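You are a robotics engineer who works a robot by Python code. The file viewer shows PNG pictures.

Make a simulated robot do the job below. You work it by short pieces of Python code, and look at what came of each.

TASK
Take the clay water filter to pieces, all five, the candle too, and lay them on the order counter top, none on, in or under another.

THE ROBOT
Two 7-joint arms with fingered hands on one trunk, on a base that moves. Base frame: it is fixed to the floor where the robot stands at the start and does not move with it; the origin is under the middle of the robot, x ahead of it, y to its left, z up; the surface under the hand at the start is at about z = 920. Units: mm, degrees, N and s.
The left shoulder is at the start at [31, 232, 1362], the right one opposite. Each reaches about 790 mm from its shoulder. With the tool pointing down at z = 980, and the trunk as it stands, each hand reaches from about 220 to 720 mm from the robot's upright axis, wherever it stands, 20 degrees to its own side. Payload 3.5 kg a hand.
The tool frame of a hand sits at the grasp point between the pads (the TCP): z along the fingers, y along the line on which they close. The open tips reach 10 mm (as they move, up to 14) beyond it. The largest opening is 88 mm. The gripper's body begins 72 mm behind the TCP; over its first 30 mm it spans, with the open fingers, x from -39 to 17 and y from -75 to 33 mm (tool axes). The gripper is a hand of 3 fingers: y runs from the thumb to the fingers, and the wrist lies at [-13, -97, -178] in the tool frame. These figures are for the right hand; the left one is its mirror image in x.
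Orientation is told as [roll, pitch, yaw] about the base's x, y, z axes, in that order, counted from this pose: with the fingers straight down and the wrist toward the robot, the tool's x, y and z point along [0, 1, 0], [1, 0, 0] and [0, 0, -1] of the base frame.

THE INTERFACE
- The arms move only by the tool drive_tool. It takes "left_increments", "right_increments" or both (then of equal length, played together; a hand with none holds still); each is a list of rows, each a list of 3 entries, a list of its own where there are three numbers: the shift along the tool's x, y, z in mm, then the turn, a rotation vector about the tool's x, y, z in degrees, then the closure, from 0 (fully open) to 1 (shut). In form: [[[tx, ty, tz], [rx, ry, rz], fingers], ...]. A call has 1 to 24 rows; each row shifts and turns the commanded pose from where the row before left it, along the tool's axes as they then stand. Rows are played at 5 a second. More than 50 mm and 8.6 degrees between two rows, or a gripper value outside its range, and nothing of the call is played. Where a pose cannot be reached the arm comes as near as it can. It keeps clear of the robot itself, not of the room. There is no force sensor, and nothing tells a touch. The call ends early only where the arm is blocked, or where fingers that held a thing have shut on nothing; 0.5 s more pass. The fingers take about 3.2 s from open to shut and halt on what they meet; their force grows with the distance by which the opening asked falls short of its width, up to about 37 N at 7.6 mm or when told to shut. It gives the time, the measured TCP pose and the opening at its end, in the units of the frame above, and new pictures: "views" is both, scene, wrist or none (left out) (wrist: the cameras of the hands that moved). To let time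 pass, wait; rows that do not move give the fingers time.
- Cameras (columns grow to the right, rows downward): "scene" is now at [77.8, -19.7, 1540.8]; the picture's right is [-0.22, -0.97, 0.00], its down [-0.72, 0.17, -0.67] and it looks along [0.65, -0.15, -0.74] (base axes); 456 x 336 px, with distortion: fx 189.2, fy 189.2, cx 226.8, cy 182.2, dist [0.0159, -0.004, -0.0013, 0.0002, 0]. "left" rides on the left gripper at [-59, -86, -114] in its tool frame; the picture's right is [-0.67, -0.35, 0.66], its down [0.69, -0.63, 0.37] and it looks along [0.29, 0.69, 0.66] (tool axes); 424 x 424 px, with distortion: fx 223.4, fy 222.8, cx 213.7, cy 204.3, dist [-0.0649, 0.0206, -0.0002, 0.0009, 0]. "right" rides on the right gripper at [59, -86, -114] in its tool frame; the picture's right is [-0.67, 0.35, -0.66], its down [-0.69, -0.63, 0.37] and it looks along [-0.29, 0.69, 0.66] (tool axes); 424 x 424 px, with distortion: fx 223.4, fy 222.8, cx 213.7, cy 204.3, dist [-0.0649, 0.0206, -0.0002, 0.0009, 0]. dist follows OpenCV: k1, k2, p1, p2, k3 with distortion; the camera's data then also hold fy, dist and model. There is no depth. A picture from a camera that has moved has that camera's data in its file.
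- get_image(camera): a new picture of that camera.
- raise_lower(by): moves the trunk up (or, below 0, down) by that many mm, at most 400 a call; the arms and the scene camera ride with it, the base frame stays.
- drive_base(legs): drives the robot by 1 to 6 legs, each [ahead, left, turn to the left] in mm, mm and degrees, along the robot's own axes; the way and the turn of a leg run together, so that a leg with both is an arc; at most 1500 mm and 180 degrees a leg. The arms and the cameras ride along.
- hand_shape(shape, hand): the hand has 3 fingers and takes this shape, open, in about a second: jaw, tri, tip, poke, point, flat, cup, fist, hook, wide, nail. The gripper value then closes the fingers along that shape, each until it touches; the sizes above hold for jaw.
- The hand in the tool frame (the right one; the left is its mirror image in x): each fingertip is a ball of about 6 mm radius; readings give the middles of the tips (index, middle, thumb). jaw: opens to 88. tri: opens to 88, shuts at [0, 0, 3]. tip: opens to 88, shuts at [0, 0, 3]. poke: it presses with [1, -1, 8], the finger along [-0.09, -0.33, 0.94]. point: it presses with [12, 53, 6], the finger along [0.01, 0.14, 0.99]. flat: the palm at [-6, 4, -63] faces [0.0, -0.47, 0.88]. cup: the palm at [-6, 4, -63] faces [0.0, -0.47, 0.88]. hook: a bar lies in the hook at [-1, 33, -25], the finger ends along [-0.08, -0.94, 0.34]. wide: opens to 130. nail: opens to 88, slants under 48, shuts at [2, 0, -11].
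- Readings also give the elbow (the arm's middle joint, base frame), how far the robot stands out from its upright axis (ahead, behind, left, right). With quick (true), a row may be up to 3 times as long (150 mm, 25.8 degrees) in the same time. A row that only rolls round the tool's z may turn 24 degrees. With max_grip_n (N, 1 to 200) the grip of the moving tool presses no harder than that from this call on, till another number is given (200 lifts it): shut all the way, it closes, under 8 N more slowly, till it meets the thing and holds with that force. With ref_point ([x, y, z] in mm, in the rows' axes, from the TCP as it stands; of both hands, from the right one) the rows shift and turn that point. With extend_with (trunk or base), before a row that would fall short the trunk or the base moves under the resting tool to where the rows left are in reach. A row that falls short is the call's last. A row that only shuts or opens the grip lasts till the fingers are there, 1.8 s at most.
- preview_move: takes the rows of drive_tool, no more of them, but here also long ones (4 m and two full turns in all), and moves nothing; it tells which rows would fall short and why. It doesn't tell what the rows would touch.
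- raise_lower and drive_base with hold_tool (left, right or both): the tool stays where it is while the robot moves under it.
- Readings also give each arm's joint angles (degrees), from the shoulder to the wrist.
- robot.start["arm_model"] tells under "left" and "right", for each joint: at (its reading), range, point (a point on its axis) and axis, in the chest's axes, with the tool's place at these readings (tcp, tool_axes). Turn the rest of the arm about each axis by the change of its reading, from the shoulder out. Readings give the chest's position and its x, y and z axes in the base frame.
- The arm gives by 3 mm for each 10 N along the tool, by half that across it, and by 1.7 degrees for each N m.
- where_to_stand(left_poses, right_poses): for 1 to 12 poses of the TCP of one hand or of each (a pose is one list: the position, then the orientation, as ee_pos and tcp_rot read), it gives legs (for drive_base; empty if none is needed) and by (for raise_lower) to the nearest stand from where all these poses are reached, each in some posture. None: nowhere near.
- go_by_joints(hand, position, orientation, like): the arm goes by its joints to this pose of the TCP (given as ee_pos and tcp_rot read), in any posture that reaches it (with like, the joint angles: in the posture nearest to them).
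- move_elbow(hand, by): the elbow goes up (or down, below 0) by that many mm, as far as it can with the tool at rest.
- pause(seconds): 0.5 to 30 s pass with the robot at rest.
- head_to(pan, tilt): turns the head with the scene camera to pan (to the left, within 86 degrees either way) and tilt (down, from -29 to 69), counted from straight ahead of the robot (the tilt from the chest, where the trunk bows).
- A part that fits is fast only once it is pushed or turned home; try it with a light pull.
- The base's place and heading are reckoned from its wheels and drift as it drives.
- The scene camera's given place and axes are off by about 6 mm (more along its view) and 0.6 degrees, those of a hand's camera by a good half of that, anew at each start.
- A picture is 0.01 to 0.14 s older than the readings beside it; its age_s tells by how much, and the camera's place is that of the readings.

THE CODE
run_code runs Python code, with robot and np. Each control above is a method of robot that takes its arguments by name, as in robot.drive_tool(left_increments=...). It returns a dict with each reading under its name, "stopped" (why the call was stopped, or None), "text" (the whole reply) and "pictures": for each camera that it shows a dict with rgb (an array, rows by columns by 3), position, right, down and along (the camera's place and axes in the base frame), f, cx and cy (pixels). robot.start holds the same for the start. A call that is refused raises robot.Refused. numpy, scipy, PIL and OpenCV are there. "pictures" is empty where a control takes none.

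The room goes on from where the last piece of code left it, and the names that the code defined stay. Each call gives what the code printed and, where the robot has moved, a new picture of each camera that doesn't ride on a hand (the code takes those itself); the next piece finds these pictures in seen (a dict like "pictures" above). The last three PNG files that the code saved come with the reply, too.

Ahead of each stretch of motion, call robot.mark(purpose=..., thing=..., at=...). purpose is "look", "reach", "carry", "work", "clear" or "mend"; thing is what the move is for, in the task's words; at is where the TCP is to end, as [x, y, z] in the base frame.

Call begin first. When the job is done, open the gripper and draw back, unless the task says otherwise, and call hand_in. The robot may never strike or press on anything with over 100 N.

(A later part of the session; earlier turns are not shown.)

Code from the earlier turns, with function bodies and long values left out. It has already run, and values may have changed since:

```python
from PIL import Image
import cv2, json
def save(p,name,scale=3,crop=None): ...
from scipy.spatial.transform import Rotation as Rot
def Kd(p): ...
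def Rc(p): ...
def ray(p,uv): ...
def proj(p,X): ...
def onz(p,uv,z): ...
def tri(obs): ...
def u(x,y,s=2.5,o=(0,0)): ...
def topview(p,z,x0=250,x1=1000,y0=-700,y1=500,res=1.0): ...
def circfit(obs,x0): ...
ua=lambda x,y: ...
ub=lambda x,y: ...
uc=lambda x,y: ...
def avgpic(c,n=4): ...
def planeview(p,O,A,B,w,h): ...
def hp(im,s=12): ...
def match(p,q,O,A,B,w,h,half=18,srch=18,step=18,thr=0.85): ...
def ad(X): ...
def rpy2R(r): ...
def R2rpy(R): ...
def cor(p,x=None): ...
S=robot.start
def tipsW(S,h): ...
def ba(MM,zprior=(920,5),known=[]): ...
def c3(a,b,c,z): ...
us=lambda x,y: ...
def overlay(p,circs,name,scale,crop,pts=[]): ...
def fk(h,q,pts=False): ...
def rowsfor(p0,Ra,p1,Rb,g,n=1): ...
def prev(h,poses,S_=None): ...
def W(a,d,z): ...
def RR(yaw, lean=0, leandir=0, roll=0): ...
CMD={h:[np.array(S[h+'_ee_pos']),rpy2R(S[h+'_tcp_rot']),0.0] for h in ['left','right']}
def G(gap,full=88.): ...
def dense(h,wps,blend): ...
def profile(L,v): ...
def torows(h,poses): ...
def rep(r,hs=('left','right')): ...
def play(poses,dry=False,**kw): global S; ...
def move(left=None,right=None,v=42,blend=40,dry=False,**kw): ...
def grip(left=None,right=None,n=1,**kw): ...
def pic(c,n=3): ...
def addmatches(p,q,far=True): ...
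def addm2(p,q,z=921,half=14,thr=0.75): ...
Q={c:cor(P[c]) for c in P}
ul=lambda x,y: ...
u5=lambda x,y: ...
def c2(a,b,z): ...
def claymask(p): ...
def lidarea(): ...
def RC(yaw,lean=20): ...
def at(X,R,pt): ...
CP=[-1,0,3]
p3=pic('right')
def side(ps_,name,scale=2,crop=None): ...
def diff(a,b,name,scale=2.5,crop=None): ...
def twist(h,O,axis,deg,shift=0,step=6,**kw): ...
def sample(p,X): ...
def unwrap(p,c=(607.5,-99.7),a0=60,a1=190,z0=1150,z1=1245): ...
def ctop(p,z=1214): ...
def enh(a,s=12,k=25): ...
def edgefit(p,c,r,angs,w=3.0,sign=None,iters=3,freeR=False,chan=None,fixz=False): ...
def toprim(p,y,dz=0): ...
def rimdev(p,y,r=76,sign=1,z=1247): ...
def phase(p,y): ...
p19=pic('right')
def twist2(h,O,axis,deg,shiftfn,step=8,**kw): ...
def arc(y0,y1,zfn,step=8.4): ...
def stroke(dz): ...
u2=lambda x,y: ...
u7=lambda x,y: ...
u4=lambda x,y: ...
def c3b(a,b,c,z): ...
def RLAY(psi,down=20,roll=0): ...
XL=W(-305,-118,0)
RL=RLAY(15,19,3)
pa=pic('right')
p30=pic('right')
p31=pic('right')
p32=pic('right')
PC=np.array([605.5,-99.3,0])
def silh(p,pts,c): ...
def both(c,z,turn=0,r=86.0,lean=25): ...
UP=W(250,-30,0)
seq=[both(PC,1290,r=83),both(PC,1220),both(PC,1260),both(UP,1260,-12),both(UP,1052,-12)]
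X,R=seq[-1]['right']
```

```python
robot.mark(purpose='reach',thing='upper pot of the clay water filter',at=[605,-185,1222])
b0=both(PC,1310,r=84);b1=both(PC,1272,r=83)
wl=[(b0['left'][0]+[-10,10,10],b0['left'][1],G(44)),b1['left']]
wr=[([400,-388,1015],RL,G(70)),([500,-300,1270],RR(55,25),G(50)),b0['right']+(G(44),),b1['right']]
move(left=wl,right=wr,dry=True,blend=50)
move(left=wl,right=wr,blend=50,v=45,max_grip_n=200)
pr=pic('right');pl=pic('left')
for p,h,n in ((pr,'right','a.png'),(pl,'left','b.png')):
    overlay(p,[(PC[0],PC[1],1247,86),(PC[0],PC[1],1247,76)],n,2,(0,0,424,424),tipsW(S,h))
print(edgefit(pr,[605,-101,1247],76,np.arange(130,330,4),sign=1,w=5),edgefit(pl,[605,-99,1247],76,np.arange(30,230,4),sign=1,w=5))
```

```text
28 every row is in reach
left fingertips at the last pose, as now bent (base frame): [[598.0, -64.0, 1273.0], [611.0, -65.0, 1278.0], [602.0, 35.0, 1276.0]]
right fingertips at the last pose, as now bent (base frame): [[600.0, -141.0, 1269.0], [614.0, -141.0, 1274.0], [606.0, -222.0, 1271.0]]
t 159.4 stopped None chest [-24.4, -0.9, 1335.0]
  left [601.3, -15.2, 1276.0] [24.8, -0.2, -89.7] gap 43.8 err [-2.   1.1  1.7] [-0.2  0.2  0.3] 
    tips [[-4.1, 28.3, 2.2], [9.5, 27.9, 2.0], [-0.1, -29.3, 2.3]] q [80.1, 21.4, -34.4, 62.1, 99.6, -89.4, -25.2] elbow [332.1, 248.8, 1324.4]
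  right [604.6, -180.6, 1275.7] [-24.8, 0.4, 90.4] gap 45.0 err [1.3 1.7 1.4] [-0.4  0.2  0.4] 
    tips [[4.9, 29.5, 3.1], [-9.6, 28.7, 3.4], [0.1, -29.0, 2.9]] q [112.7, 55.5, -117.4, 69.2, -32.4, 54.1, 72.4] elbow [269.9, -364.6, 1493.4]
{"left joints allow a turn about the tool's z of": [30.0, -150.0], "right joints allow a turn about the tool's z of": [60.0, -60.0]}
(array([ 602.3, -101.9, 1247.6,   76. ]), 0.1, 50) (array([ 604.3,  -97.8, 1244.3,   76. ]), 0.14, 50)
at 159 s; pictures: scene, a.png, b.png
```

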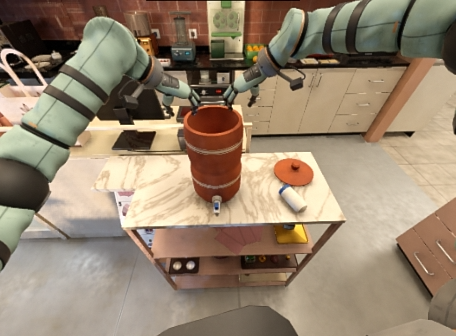

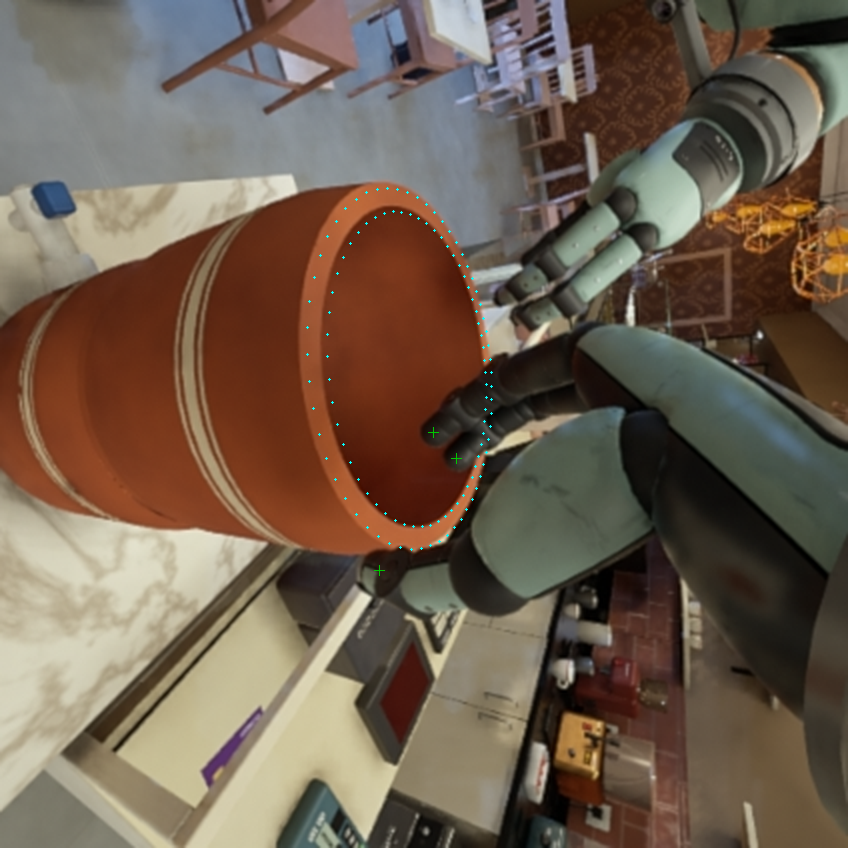

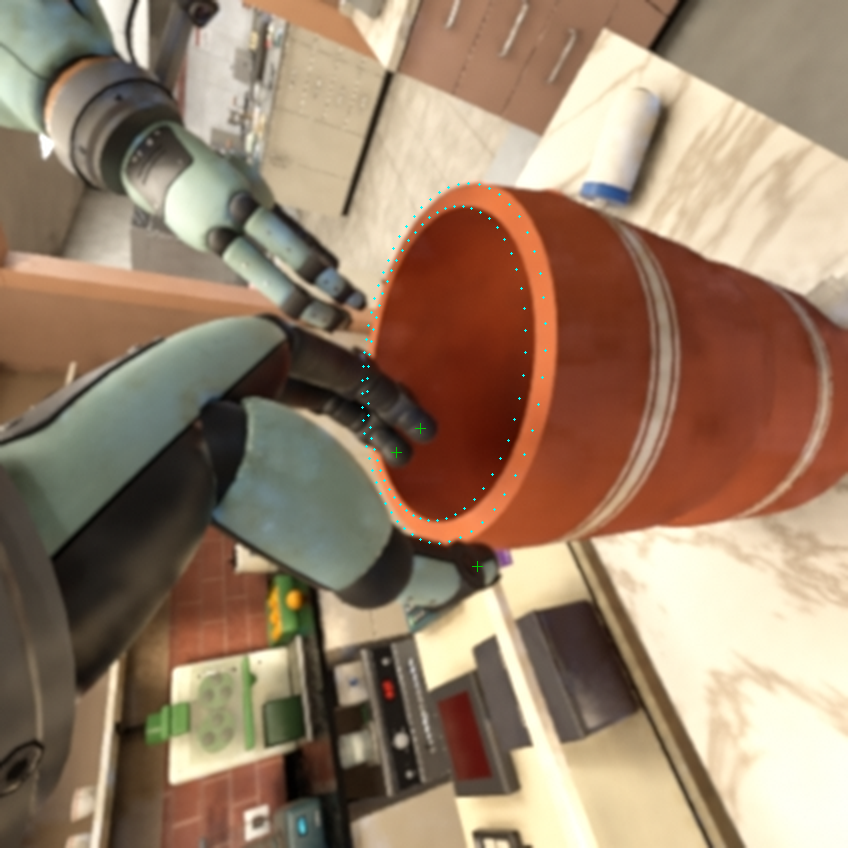

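```python
CMD['left'][0]=CMD['left'][0]+[-1.5,0.8,1.3];CMD['right'][0]=CMD['right'][0]+[0.8,1.2,1.0]
PC=np.array([604.5,-99.5,0])
seq=[both(PC,1220),both(PC,1260),both(UP,1260,-12),both(UP,1150,-12),both(UP,1050,-12)]
prev('left',[s['left'] for s in seq]);r=prev('right',[s['right'] for s in seq])
if 'every row' in r['text']:
    b=both(PC,1220)
    move(left=[b['left']+(G(38),)],right=[b['right']+(G(38),)],v=22)
    grip(left=1.0,right=1.0)
    pr=pic('right');pl=pic('left');side([pl,pr],'a.png',1.8)
```

```text
left left hand would fall short: row 5 (row 5: the arm is stretched; short by 13.0 mm and 0.0 degrees; the last pose is in reach with the trunk moved by -50.0 mm; with extend_with the robot looks for a place from which the rows are in reach)
left fingertips at the last pose, as now bent (base frame): [[634.0, 209.0, 1049.0], [647.0, 207.0, 1055.0], [650.0, 264.0, 1052.0]]
right right hand would fall short: row 3, 4, 5 (row 3: the arm would meet the other arm; short by 24.0 mm and 1.0 degrees; another posture of the arm reaches the last pose; with extend_with the robot looks for a place from which the rows are in reach)
right fingertips at the last pose, as now bent (base frame): [[608.0, 96.0, 1046.0], [621.0, 94.0, 1051.0], [600.0, 39.0, 1048.0]]
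at 159 s; pictures: scene
```

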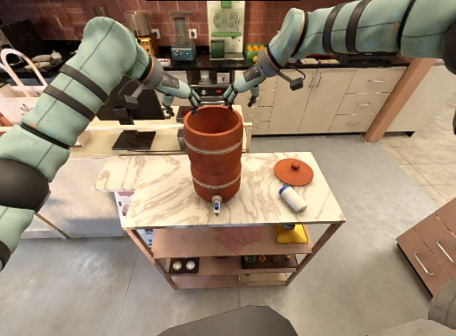

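```python
def prev2(seq):
    kw={}
    for h in ('left','right'):
        p,R,_=CMD[h];rows=[]
        for s_ in seq:
            rows+=rowsfor(p,R,s_[h][0],s_[h][1],1,2);p,R=s_[h]
        kw[h+'_increments']=rows
    print(robot.preview_move(**kw)['text'])
for lean,d,turn in ((25,-60,-8),(30,-45,-8),(30,-60,-8),(35,-45,-8)):
    U=W(250,d,0);print(lean,d,turn,U)
    seq=[both(PC,1220,lean=lean),both(PC,1255,lean=lean),both(U,1240,turn,lean=lean),both(U,1150,turn,lean=lean),both(U,1044,turn,lean=lean)]
    prev2(seq)
    for h,sg in (('left',1),('right',-1)):
        X,R=seq[-1][h];print(h,np.linalg.norm(X+R@[13*sg,-97,-178]-[31,232*sg,1362]))
    for q in ([17,-75,-72],[-39,-75,-72],[59,-86,-114],[0,-57,-45]): Y=X+R@q;print('  ',Y,round(np.linalg.norm((Y-PC)[:2])),end='')
    print()
```

```text
25 -60 -8 [596.6 156.8   0. ]
every row is in reach
left fingertips at the last pose, as now bent (base frame): [[598.0, 215.0, 1042.0], [611.0, 213.0, 1048.0], [610.0, 271.0, 1045.0]]
right fingertips at the last pose, as now bent (base frame): [[580.0, 100.0, 1039.0], [593.0, 98.0, 1044.0], [577.0, 41.0, 1041.0]]
left 558.7386027482409
right 543.0507409801746
   [ 526.6    4.1 1104.4] 130   [ 576.9   -3.  1128. ] 100   [ 469.8    1.  1124.7] 168   [ 555.7   18.2 1087.1] 127
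30 -45 -8 [611.3 154.    0. ]
every row is in reach
left fingertips at the last pose, as now bent (base frame): [[613.0, 212.0, 1042.0], [625.0, 210.0, 1049.0], [625.0, 268.0, 1045.0]]
right fingertips at the last pose, as now bent (base frame): [[595.0, 97.0, 1038.0], [608.0, 95.0, 1044.0], [592.0, 39.0, 1041.0]]
left 560.6522922427567
right 544.8289202473761
   [ 536.3    2.  1100. ] 122   [ 584.4   -4.8 1128. ] 97   [ 478.    -1.  1115.3] 160   [ 566.8   15.8 1085.1] 121
30 -60 -8 [596.6 156.8   0. ]
every row is in reach
left fingertips at the last pose, as now bent (base frame): [[598.0, 215.0, 1042.0], [610.0, 213.0, 1049.0], [610.0, 271.0, 1045.0]]
right fingertips at the last pose, as now bent (base frame): [[580.0, 100.0, 1038.0], [593.0, 98.0, 1044.0], [577.0, 41.0, 1041.0]]
left 547.4502745269446
right 533.1870582964671
   [ 521.6    4.8 1100. ] 133   [ 569.6   -1.9 1128. ] 104   [ 463.3    1.9 1115.3] 174   [ 552.1   18.7 1085.1] 129
35 -45 -8 [611.3 154.    0. ]
every row is in reach
left fingertips at the last pose, as now bent (base frame): [[614.0, 212.0, 1041.0], [625.0, 211.0, 1049.0], [625.0, 268.0, 1045.0]]
right fingertips at the last pose, as now bent (base frame): [[595.0, 97.0, 1037.0], [607.0, 95.0, 1045.0], [592.0, 39.0, 1041.0]]
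left 550.3740302039816
right 535.9214004120884
   [ 531.7    2.6 1095.1] 125   [ 577.1   -3.8 1127.2] 100   [ 472.2   -0.2 1105.4] 165   [ 563.3   16.3 1082.7] 123
at 159 s; pictures: scene
```

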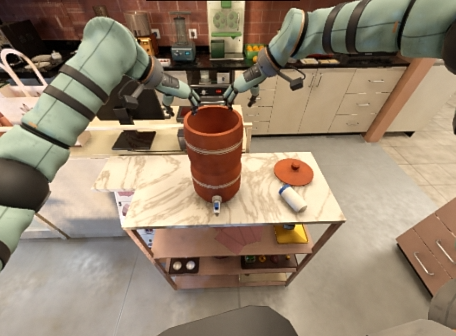

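```python
UP=W(246,-58,0);TURN=-8
b=both(PC,1220)
move(left=[b['left']+(G(38),)],right=[b['right']+(G(38),)],v=22)
grip(left=1.0,right=1.0)
pr=pic('right');pl=pic('left');side([pl,pr],'a.png',1.8)
```

```text
t 160.7 stopped None chest [-23.9, -0.8, 1335.1]
  left [602.7, -14.2, 1223.4] [24.6, -0.2, -89.7] gap 37.2 err [ 0.4 -0.7  1.1] [-0.2  0.4  0.3] 
    tips [[-4.9, 25.8, 4.0], [8.8, 25.2, 2.3], [-0.3, -24.6, 1.9]] q [74.0, 20.8, -35.5, 64.5, 95.1, -84.7, -28.2] elbow [329.8, 254.5, 1289.0]
  right [602.5, -185.4, 1222.6] [-24.8, 0.4, 90.4] gap 37.6 err [0.2 0.1 0.3] [-0.4  0.2  0.4] 
    tips [[4.7, 25.1, 3.2], [-9.1, 25.8, 3.4], [-0.4, -24.2, 1.8]] q [107.1, 56.0, -116.4, 72.5, -31.4, 47.4, 71.4] elbow [274.5, -376.2, 1467.5]
{"left joints allow a turn about the tool's z of": [40.0, -140.0], "right joints allow a turn about the tool's z of": [180.0, -270.0]}
t 163.2 stopped None chest [-22.8, -0.4, 1334.6]
  left [602.6, -13.1, 1222.8] [24.6, -0.2, -89.7] gap 2.7 err [0.3 0.4 0.5] [-0.2  0.4  0.3] 
    tips [[-5.4, 7.0, 3.0], [8.6, 8.4, 3.0], [-0.9, -6.0, 0.7]] q [73.9, 20.8, -35.5, 64.7, 95.1, -84.8, -28.1] elbow [327.6, 256.8, 1291.9]
  right [603.1, -185.3, 1221.0] [-24.8, 0.4, 90.3] gap 2.1 err [ 0.8  0.2 -1.3] [-0.4  0.2  0.3] 
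    tips [[5.2, 5.8, 3.5], [-4.9, 8.4, 1.6], [-0.1, -6.5, 1.7]] q [107.1, 56.2, -116.4, 72.7, -31.4, 47.1, 71.5] elbow [274.5, -376.2, 1467.5]
{"left joints allow a turn about the tool's z of": [40.0, -140.0], "right joints allow a turn about the tool's z of": [180.0, -270.0]}
at 163 s; pictures: scene, a.png
```

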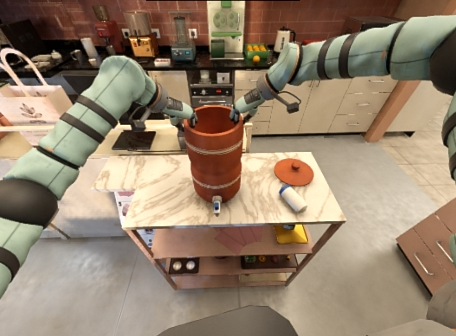

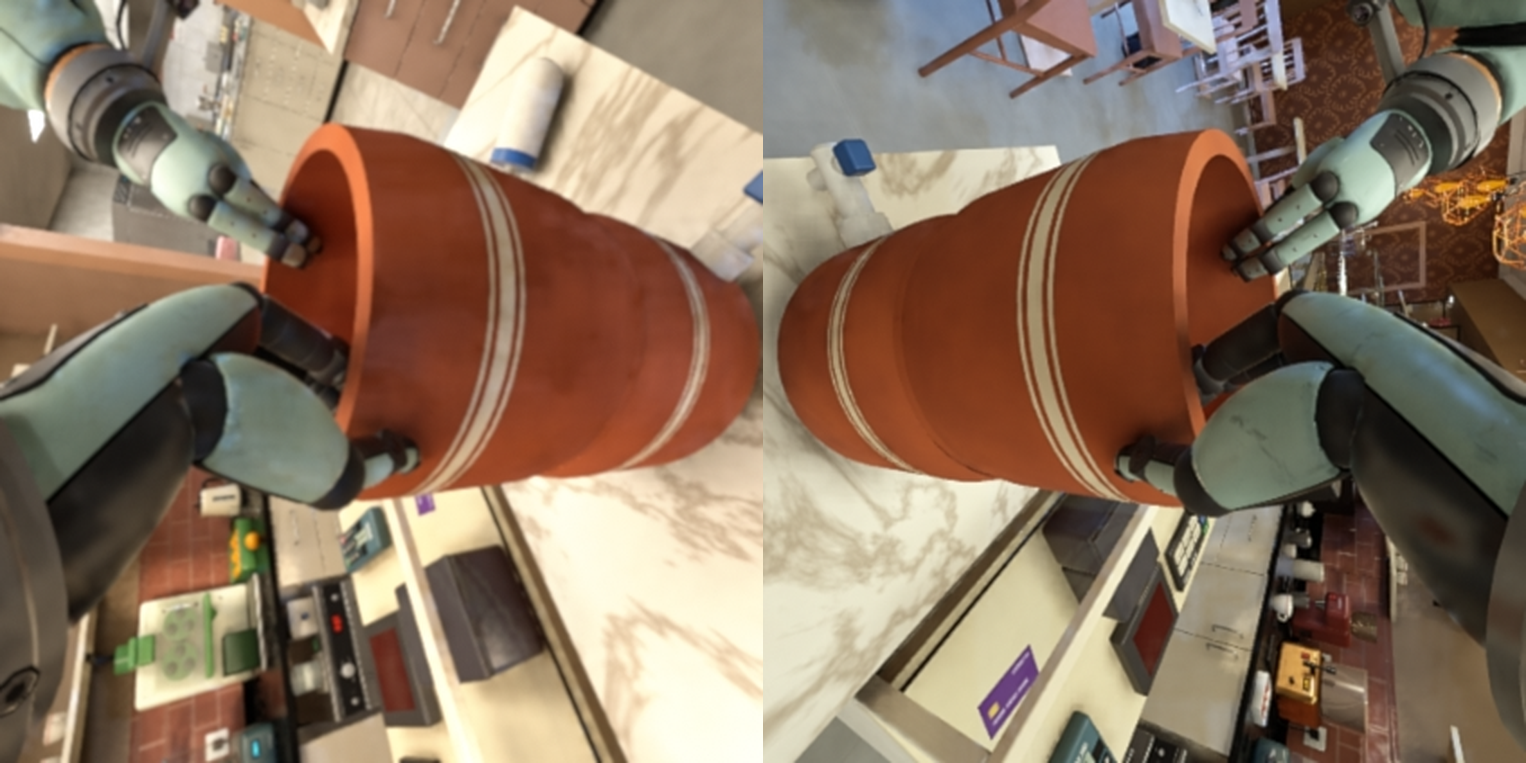

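```python
robot.mark(purpose='carry',thing='upper pot of the clay water filter',at=[float(v) for v in both(UP,1054,TURN)['right'][0]])
b=both(PC,1231)
move(left=[b['left']],right=[b['right']],v=4)
pr2=pic('right');pl2=pic('left');side([pl2,pr2],'a.png',1.8)
```

```text
t 164.5 stopped None chest [-21.4, -1.3, 1334.7]
  left [603.0, -13.4, 1231.8] [24.5, -0.1, -89.8] gap 1.8 err [ 0.7  0.1 -1.5] [-0.1  0.5  0.2] 
    tips [[-5.4, 7.0, 3.0], [8.6, 8.4, 3.0], [0.5, -5.5, 0.9]] q [74.9, 21.1, -35.3, 64.7, 95.9, -85.7, -27.3] elbow [328.1, 256.1, 1295.3]
  right [603.1, -186.7, 1229.9] [-24.7, 0.5, 90.4] gap 1.6 err [ 0.8 -1.2 -3.4] [-0.5  0.3  0.4] 
    tips [[5.2, 5.8, 3.5], [-7.3, 8.0, 2.5], [0.5, -6.8, 1.3]] q [108.1, 56.3, -116.5, 72.5, -31.8, 48.4, 71.7] elbow [271.9, -377.4, 1471.7]
{"left joints allow a turn about the tool's z of": [30.0, -150.0], "right joints allow a turn about the tool's z of": [180.0, -270.0]}
at 164 s; pictures: scene, a.png
```

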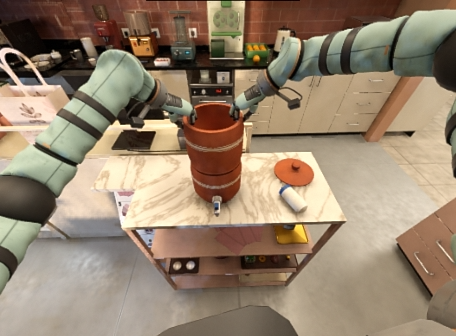

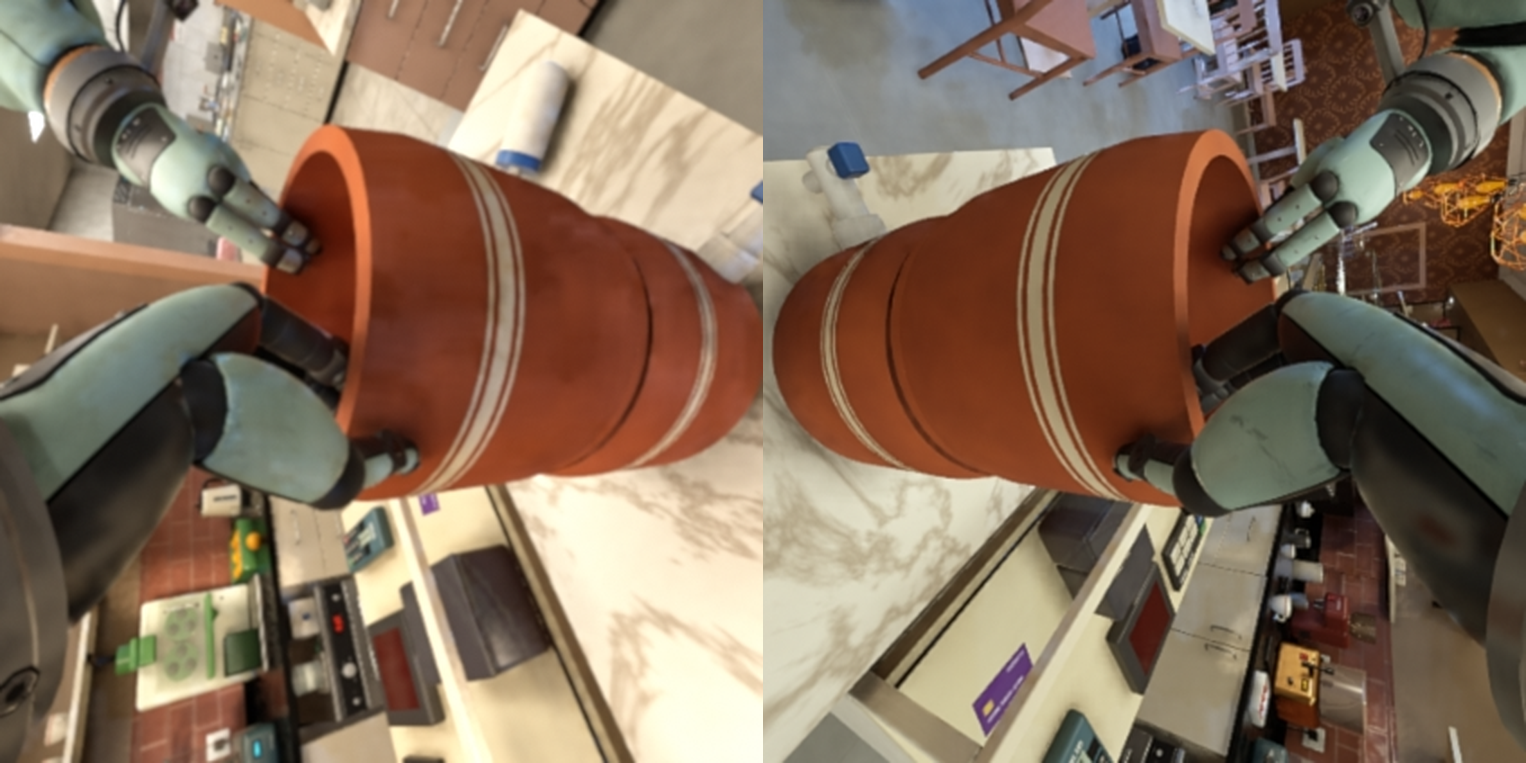

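```python
b=both(PC,1270)
move(left=[b['left']],right=[b['right']],v=12)
pr3=pic('right');pl3=pic('left');side([pl3,pr3],'a.png',1.8);ps=pic('scene');save(ps,'b.png',7,(160,80,280,220))
```

```text
t 166.6 stopped None chest [-21.2, -1.6, 1334.7]
  left [601.7, -13.5, 1273.6] [24.5, -0.1, -89.7] gap 1.9 err [-0.6  0.   1.3] [-0.1  0.5  0.3] 
    tips [[-5.4, 7.0, 3.0], [8.6, 8.4, 3.0], [0.5, -5.5, 0.9]] q [79.4, 22.0, -34.5, 63.7, 99.6, -89.6, -24.5] elbow [332.4, 254.8, 1323.3]
  right [601.6, -185.9, 1270.8] [-24.7, 0.5, 90.5] gap 1.4 err [-0.7 -0.4 -1.5] [-0.5  0.3  0.5] 
    tips [[5.2, 5.8, 3.5], [-7.3, 8.0, 2.5], [0.5, -6.8, 1.3]] q [112.7, 57.2, -117.0, 71.6, -33.3, 53.1, 73.0] elbow [263.7, -375.5, 1490.7]
{"left joints allow a turn about the tool's z of": [30.0, -150.0], "right joints allow a turn about the tool's z of": [190.0, -60.0]}
at 167 s; pictures: scene, a.png, b.png
```

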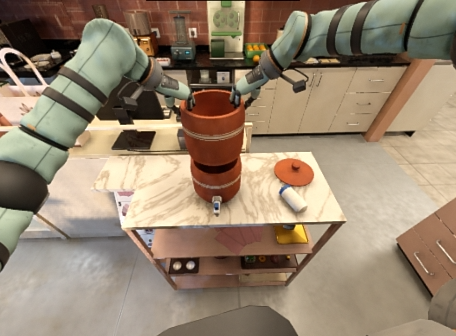

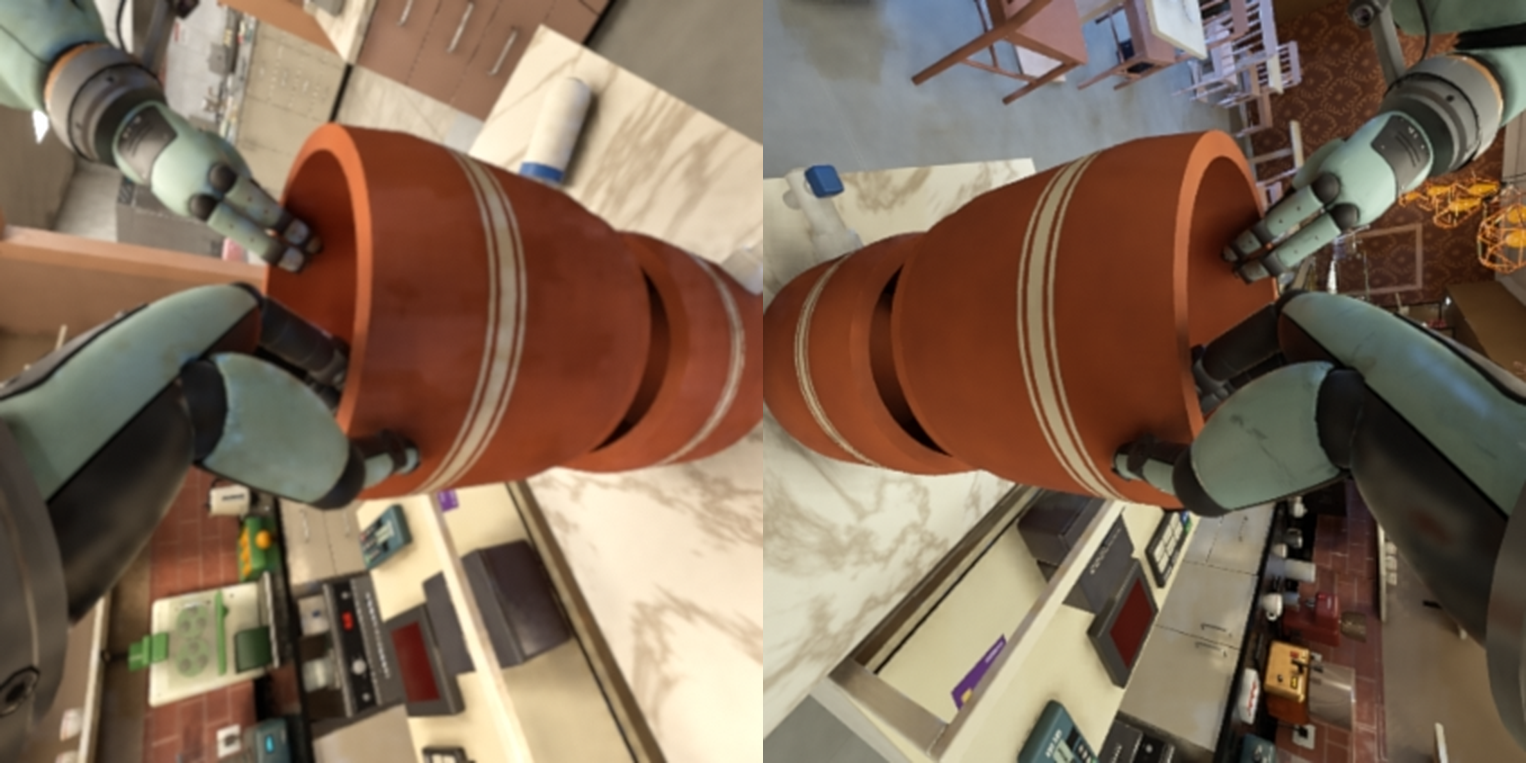

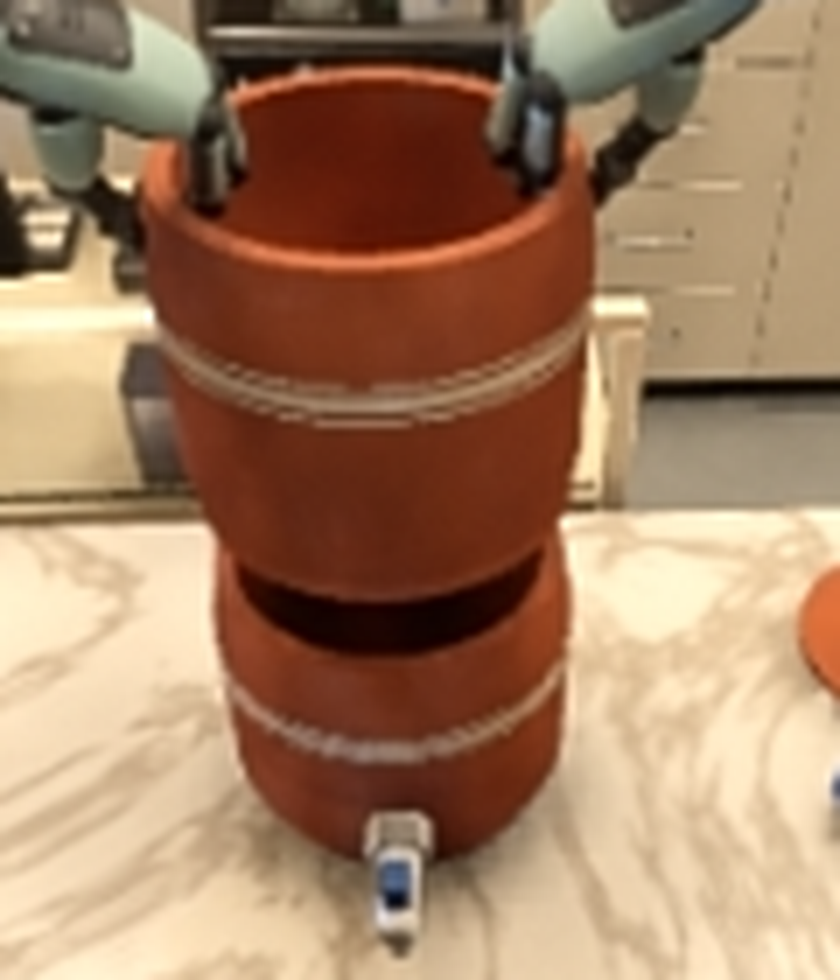

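```python
def carry(wps,v,blend,dry=False):
    CMD['pot']=[POT[0].copy(),Rot.from_euler('z',POT[1],degrees=True).as_matrix(),1.0]
    f,L=dense('pot',[(np.array(p,float),Rot.from_euler('z',t,degrees=True).as_matrix()) for p,t in wps],blend)
    poses={'left':[],'right':[]}
    for t in profile(L,v):
        p,R,_=f(t*L);b=both(p,p[2],np.degrees(np.arctan2(R[1,0],R[0,0])))
        for h in poses: poses[h].append(b[h]+(1.0,))
    play(poses,dry)
    if not dry: POT[:]=[np.array(wps[-1][0],float),wps[-1][1]]
POT=[PC+[0,0,1270],0]
wp=[(UP+[0,0,1268],TURN),(UP+[0,0,1074],TURN)]
carry(wp,26,55,dry=True)
carry(wp,26,55)
pr4=pic('right');pl4=pic('left');side([pl4,pr4],'a.png',1.8);ps=pic('scene');save(ps,'b.png',6,(100,100,270,240))
```

```text
19 every row is in reach
left fingertips at the last pose, as now bent (base frame): [[602.0, 232.0, 1072.0], [615.0, 229.0, 1078.0], [608.0, 244.0, 1076.0]]
right fingertips at the last pose, as now bent (base frame): [[579.0, 73.0, 1067.0], [590.0, 73.0, 1073.0], [580.0, 60.0, 1071.0]]
t 170.8 stopped None chest [-20.2, 2.5, 1334.7]
  left [605.0, 241.8, 1075.1] [24.8, -0.2, -97.9] gap 1.9 err [-2.6  3.8 -1.2] [-0.2  0.2  0.1] 
    tips [[-5.4, 7.0, 3.0], [8.3, 8.2, 2.8], [-1.2, -7.0, 0.7]] q [50.5, 36.1, -19.7, 57.8, 110.4, -93.0, -69.6] elbow [266.9, 370.5, 1213.1]
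  right [581.2, 70.2, 1072.5] [-24.6, 0.5, 82.2] gap 1.3 err [-2.5  2.5 -3.8] [-0.4  0.5  0.2] 
    tips [[6.0, 5.6, 3.9], [-7.3, 8.0, 2.5], [1.9, -7.5, 2.1]] q [105.3, 14.7, -127.0, 64.7, -26.1, 10.2, 114.9] elbow [324.2, -180.6, 1407.3]
{"left joints allow a turn about the tool's z of": [170.0, -170.0], "right joints allow a turn about the tool's z of": [40.0, -40.0]}
at 171 s; pictures: scene, a.png, b.png
```

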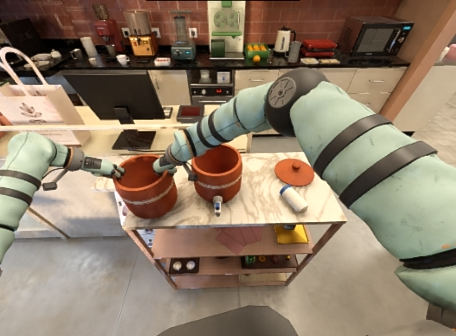

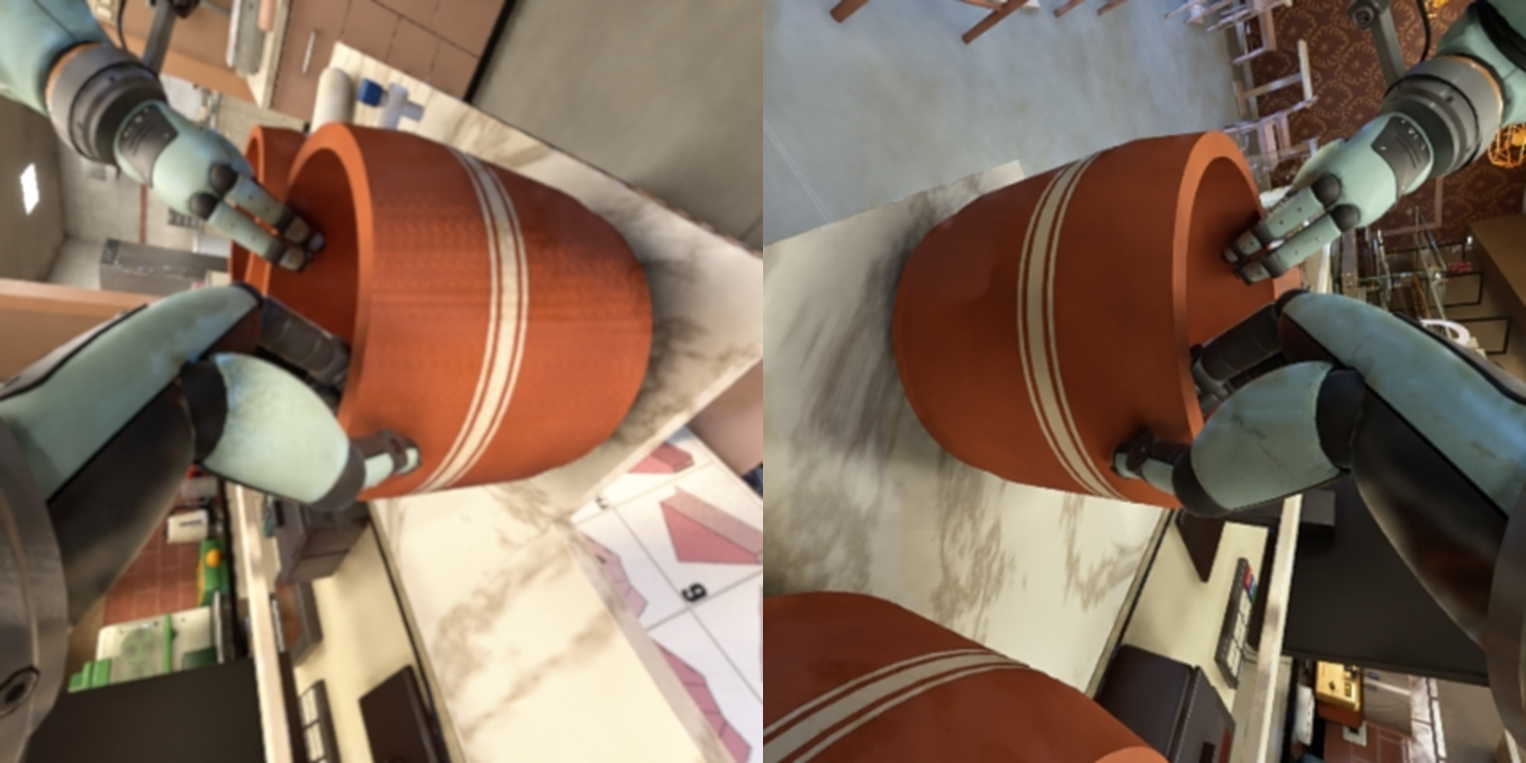

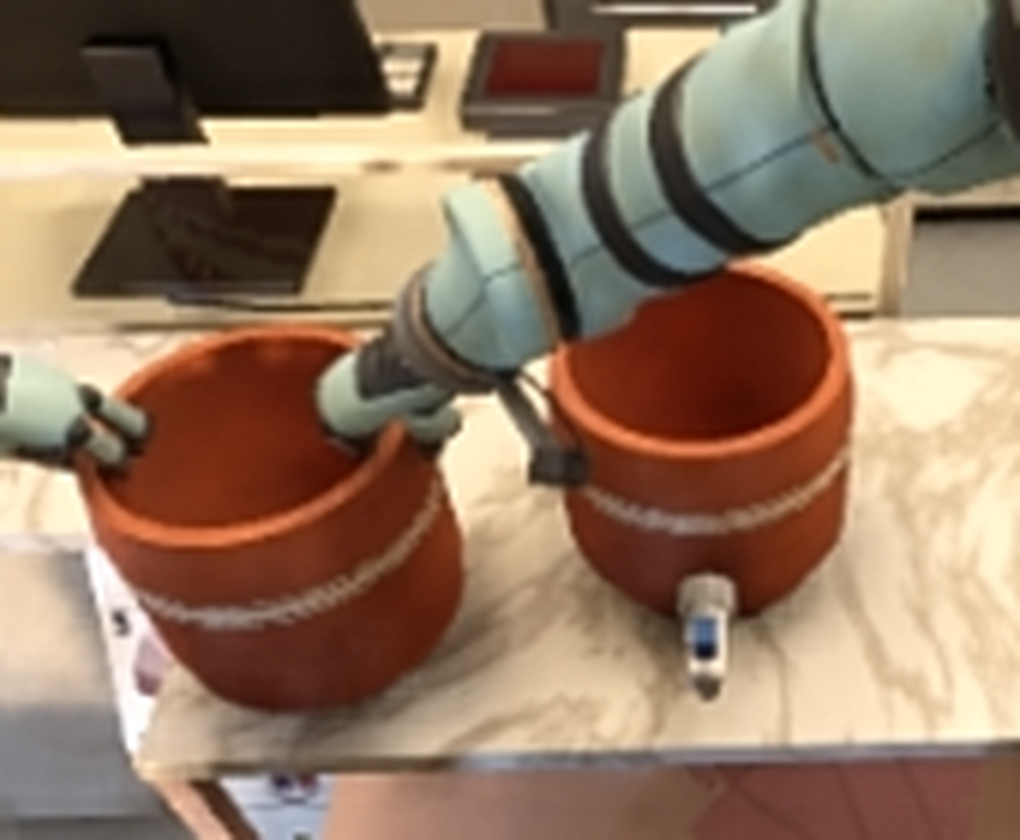

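```python
e=[onz(pl4,u(*q,1.8),921) for q in ((572,518),(760,362),(760,258),(500,125))]+[onz(pr4,u(1018-763,160,1.8),921)]
pc=(np.array(S['left_ee_pos'])+S['right_ee_pos'])/2
print([np.round(ad(x)) for x in e],np.round(ad(pc)))
UP=W(243,-56,0)
for z in (1061,1057,1053,1049,1046):
    carry([(UP+[0,0,z],TURN)],6,10)
    el=S['left_ee_pos'][2]-CMD['left'][0][2];er=S['right_ee_pos'][2]-CMD['right'][0][2];print('==',z,el,er)
    if el+er>1.0: break
pr5=pic('right');pl5=pic('left');side([pl5,pr5],'a.png',1.8)
```

```text
[array([349.,   2.]), array([ 351., -134.]), array([ 318., -169.]), array([  91., -168.]), array([ 349., -169.])] [249. -63.]
t 171.8 stopped None chest [-22.3, 1.6, 1335.7]
  left [606.8, 236.8, 1063.3] [24.9, -0.2, -98.0] gap 2.4 err [-2.2  2.1  0. ] [-0.2  0.1 -0. ] 
    tips [[-5.4, 7.0, 3.0], [8.2, 6.7, 2.8], [-1.2, -7.0, 0.7]] q [50.4, 34.8, -19.7, 55.8, 109.3, -91.8, -71.6] elbow [267.8, 365.9, 1207.5]
  right [580.9, 67.5, 1064.0] [-24.7, 0.5, 82.2] gap 1.3 err [-4.2  3.1  0.7] [-0.5  0.4  0.2] 
    tips [[6.0, 5.6, 3.9], [-7.3, 8.0, 2.5], [1.9, -7.5, 2.1]] q [103.3, 14.5, -126.6, 63.3, -26.5, 10.0, 113.8] elbow [328.7, -181.0, 1399.4]
{"left joints allow a turn about the tool's z of": [50.0, -160.0], "right joints allow a turn about the tool's z of": [50.0, -40.0]}
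== 1061 0.0036949006307622767 0.7036949006308078
t 172.2 stopped None chest [-24.6, 1.4, 1336.4]
  left [605.9, 238.0, 1063.9] [25.1, -0.2, -97.9] gap 2.6 err [-3.1  3.3  4.6] [-0.2 -0.1  0.1] 
    tips [[-4.8, 6.6, 3.4], [8.2, 6.7, 2.8], [0.0, -6.4, 1.0]] q [50.4, 34.7, -19.7, 55.5, 109.1, -91.5, -72.1] elbow [267.6, 361.4, 1209.6]
  right [580.7, 67.5, 1063.5] [-24.9, 0.2, 82.2] gap 1.3 err [-4.4  3.1  4.2] [-0.2  0.1  0.2] 
    tips [[6.0, 5.6, 3.9], [-7.3, 8.0, 2.5], [0.2, -7.5, 2.8]] q [103.1, 14.4, -126.6, 63.0, -26.5, 9.9, 113.7] elbow [327.8, -184.0, 1397.9]
{"left joints allow a turn about the tool's z of": [50.0, -150.0], "right joints allow a turn about the tool's z of": [50.0, -40.0]}
== 1057 4.603694900630899 4.203694900630808
at 172 s; pictures: scene, a.png
```

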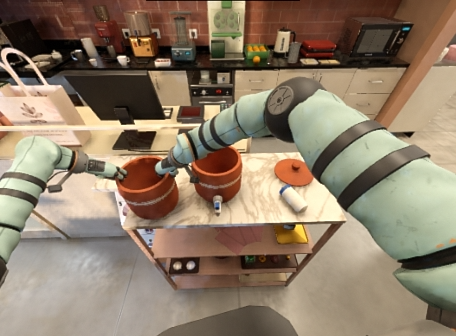

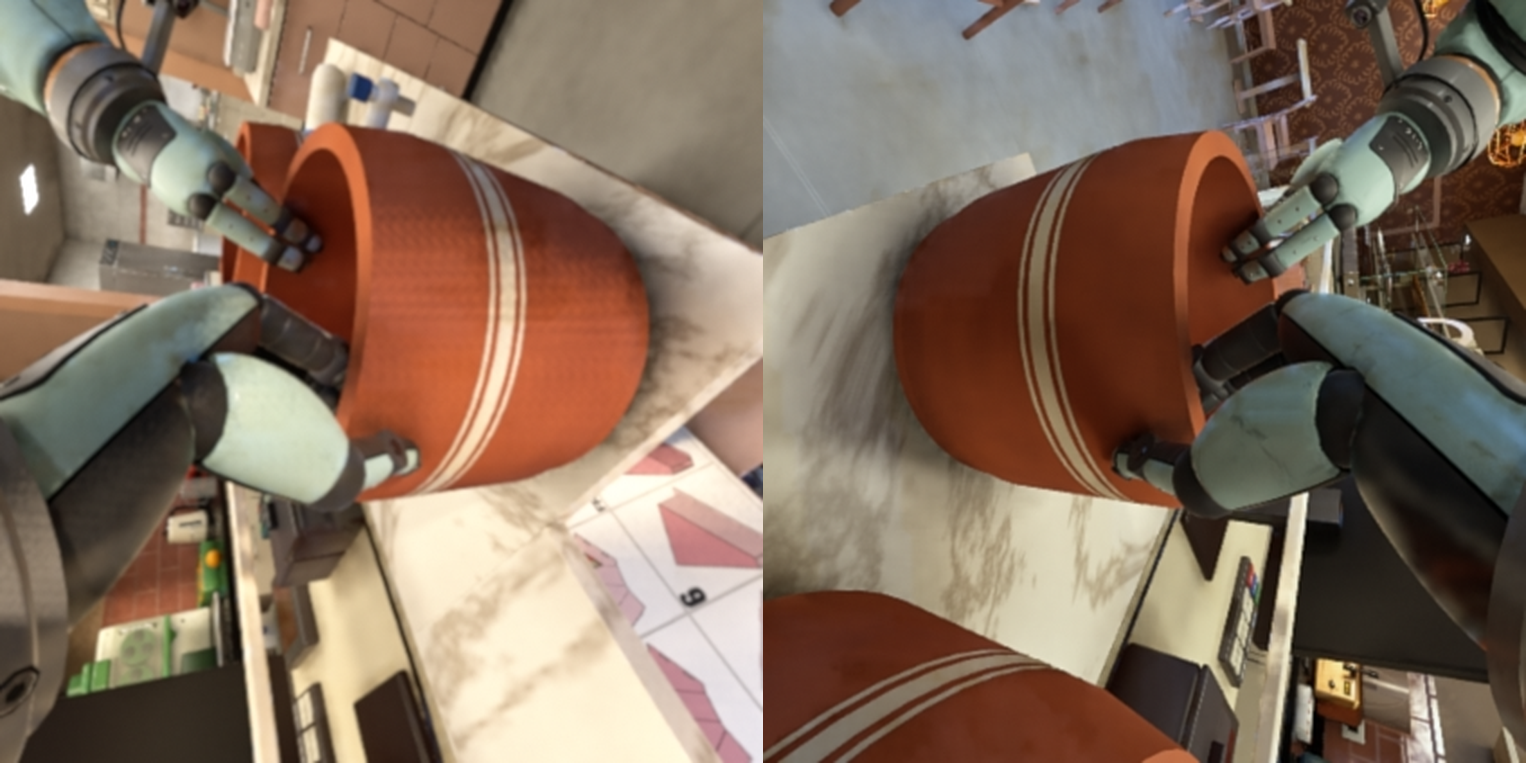

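```python
save(pl4,'a.png',16,(190,35,245,85));save(pr,'b.png',12,(10,65,85,150));save(p19,'c.png',14,(20,105,85,175))
```

```text
at 172 s; pictures: a.png, b.png, c.png
```

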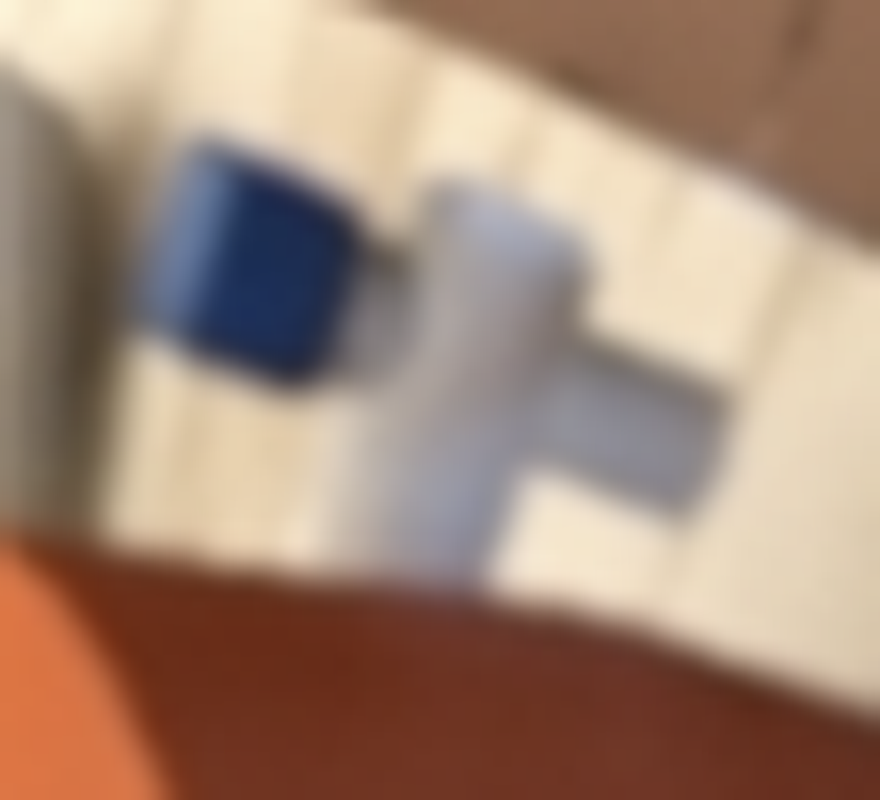

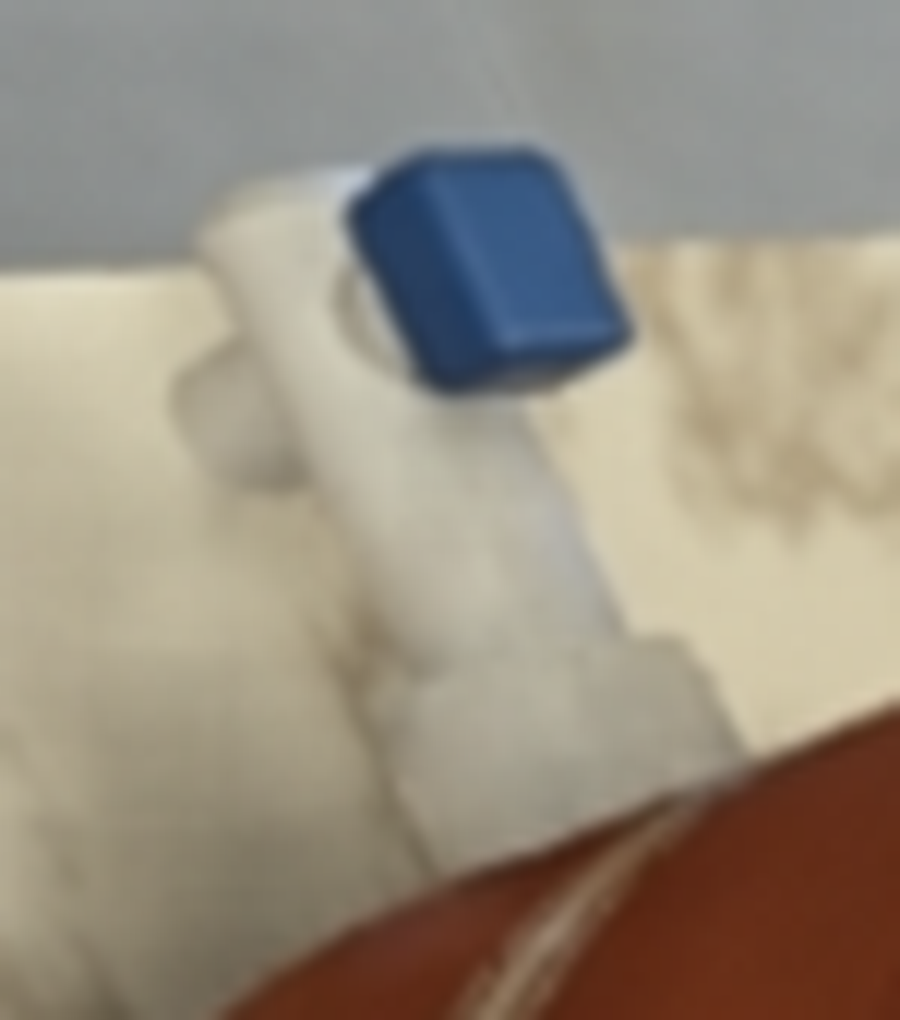

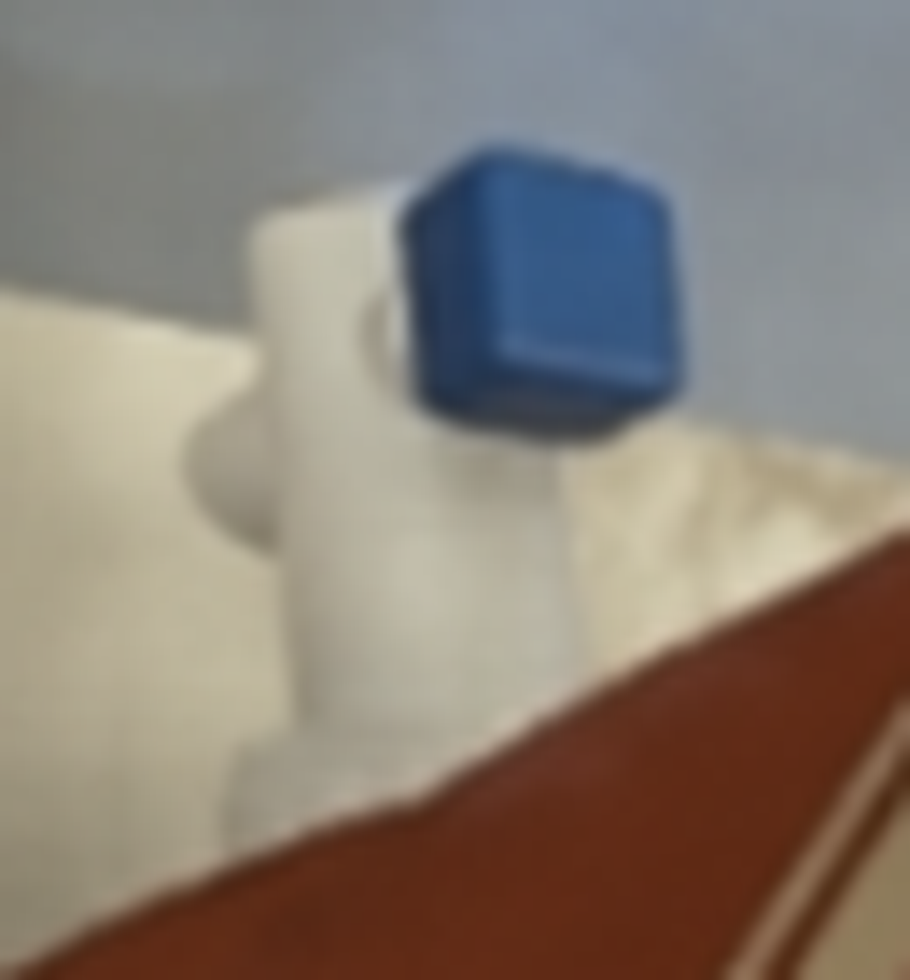

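```python
A_=lambda x,y:u(x,y,16,(190,35));B_=lambda x,y:u(x,y,12,(10,65));C_=lambda x,y:u(x,y,14,(20,105));S_=lambda x,y:u(x,y,14,(190,180))
print('blue top',tri([(pl4,A_(182,242)),(pr,B_(525,250)),(p19,C_(585,268)),(Q['scene'],S_(368,338))]))
print('end top',tri([(pl4,A_(440,180)),(pr,B_(325,172)),(p19,C_(395,186)),(Q['scene'],S_(376,452))]))
print('spout tip',tri([(pl4,A_(705,462)),(pr,B_(250,410)),(p19,C_(280,470)),(Q['scene'],S_(379,487))]))
print('flange front top',tri([(pr,B_(540,640)),(Q['right'],u(200,325,16,(0,200))),(Q['scene'],S_(376,258))]))
def tapmodel(c,hd,z,rot=0,out=0):
    e=-np.array([np.cos(np.radians(hd)),np.sin(np.radians(hd)),0]);U=Rot.from_rotvec(e*np.radians(rot)).apply([0,0,1.]);s_=np.cross(U,e);O=np.array([c[0],c[1],z])+e*out;t=np.linspace(0,2*np.pi,30)[:,None];X=[]
    for d,r in TM['rings']: X.append(O+e*d+r*(np.cos(t)*U+np.sin(t)*s_))
    X.append(O+e*TM['d']-U*TM['sp']+7*(np.cos(t)*e+np.sin(t)*s_))
    k=np.linspace(-1,1,8)[:,None]
    for hh in TM['bh']:
        for sg in(-1,1): X+= [O+e*(TM['d']+10*k)+s_*7.5*sg+U*hh,O+e*(TM['d']+10*sg)+s_*7.5*k+U*hh]
    return np.vstack(X)
def ov(items,X,name):
    ims=[]
    for p,crop,sc in items:
        im=np.array(Image.fromarray(p['rgb']).crop(crop).resize((int((crop[2]-crop[0])*sc),int((crop[3]-crop[1])*sc)),Image.LANCZOS))
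        for q in (proj(p,X)-crop[:2]+.5)*sc: cv2.circle(im,(int(q[0]),int(q[1])),1,(255,0,0),-1)
        ims.append(im)
    H=max(i.shape[0] for i in ims);Image.fromarray(np.hstack([np.pad(i,((0,H-i.shape[0]),(0,0),(0,0))) for i in ims])).save(name)
```

```text
blue top (array([ 464.1,  -70.9, 1012.2]), [0.8, 0.5, 1.3, 2.1])
end top (array([449.3, -69.4, 986.8]), [0.3, 0.6, 2.7, 2.3])
spout tip (array([463.4, -69.8, 948.9]), [0.6, 1.1, 1.4, 1.2])
flange front top (array([499.3, -77.6, 996. ]), [7.5, 6.5, 2.1])
at 172 s; pictures: none, as the robot has not moved
```

```python
TM=dict(rings=[(159,10.5),(112,10.5),(112,17),(95,17)],d=144.5,sp=29,bh=(18,35))
X=tapmodel([605.5,-99.5],-11.5,977)
ov([(pl4,(190,35,245,85),10),(pr,(10,65,85,150),8)],X,'a.png')
ov([(Q['scene'],(195,180,240,230),12),(Q['right'],(0,200,50,250),12)],X,'b.png')
ov([(p19,(20,105,85,175),9),(pl,(370,85,424,170),8)],X,'c.png')
```

```text
at 172 s; pictures: a.png, b.png, c.png
```

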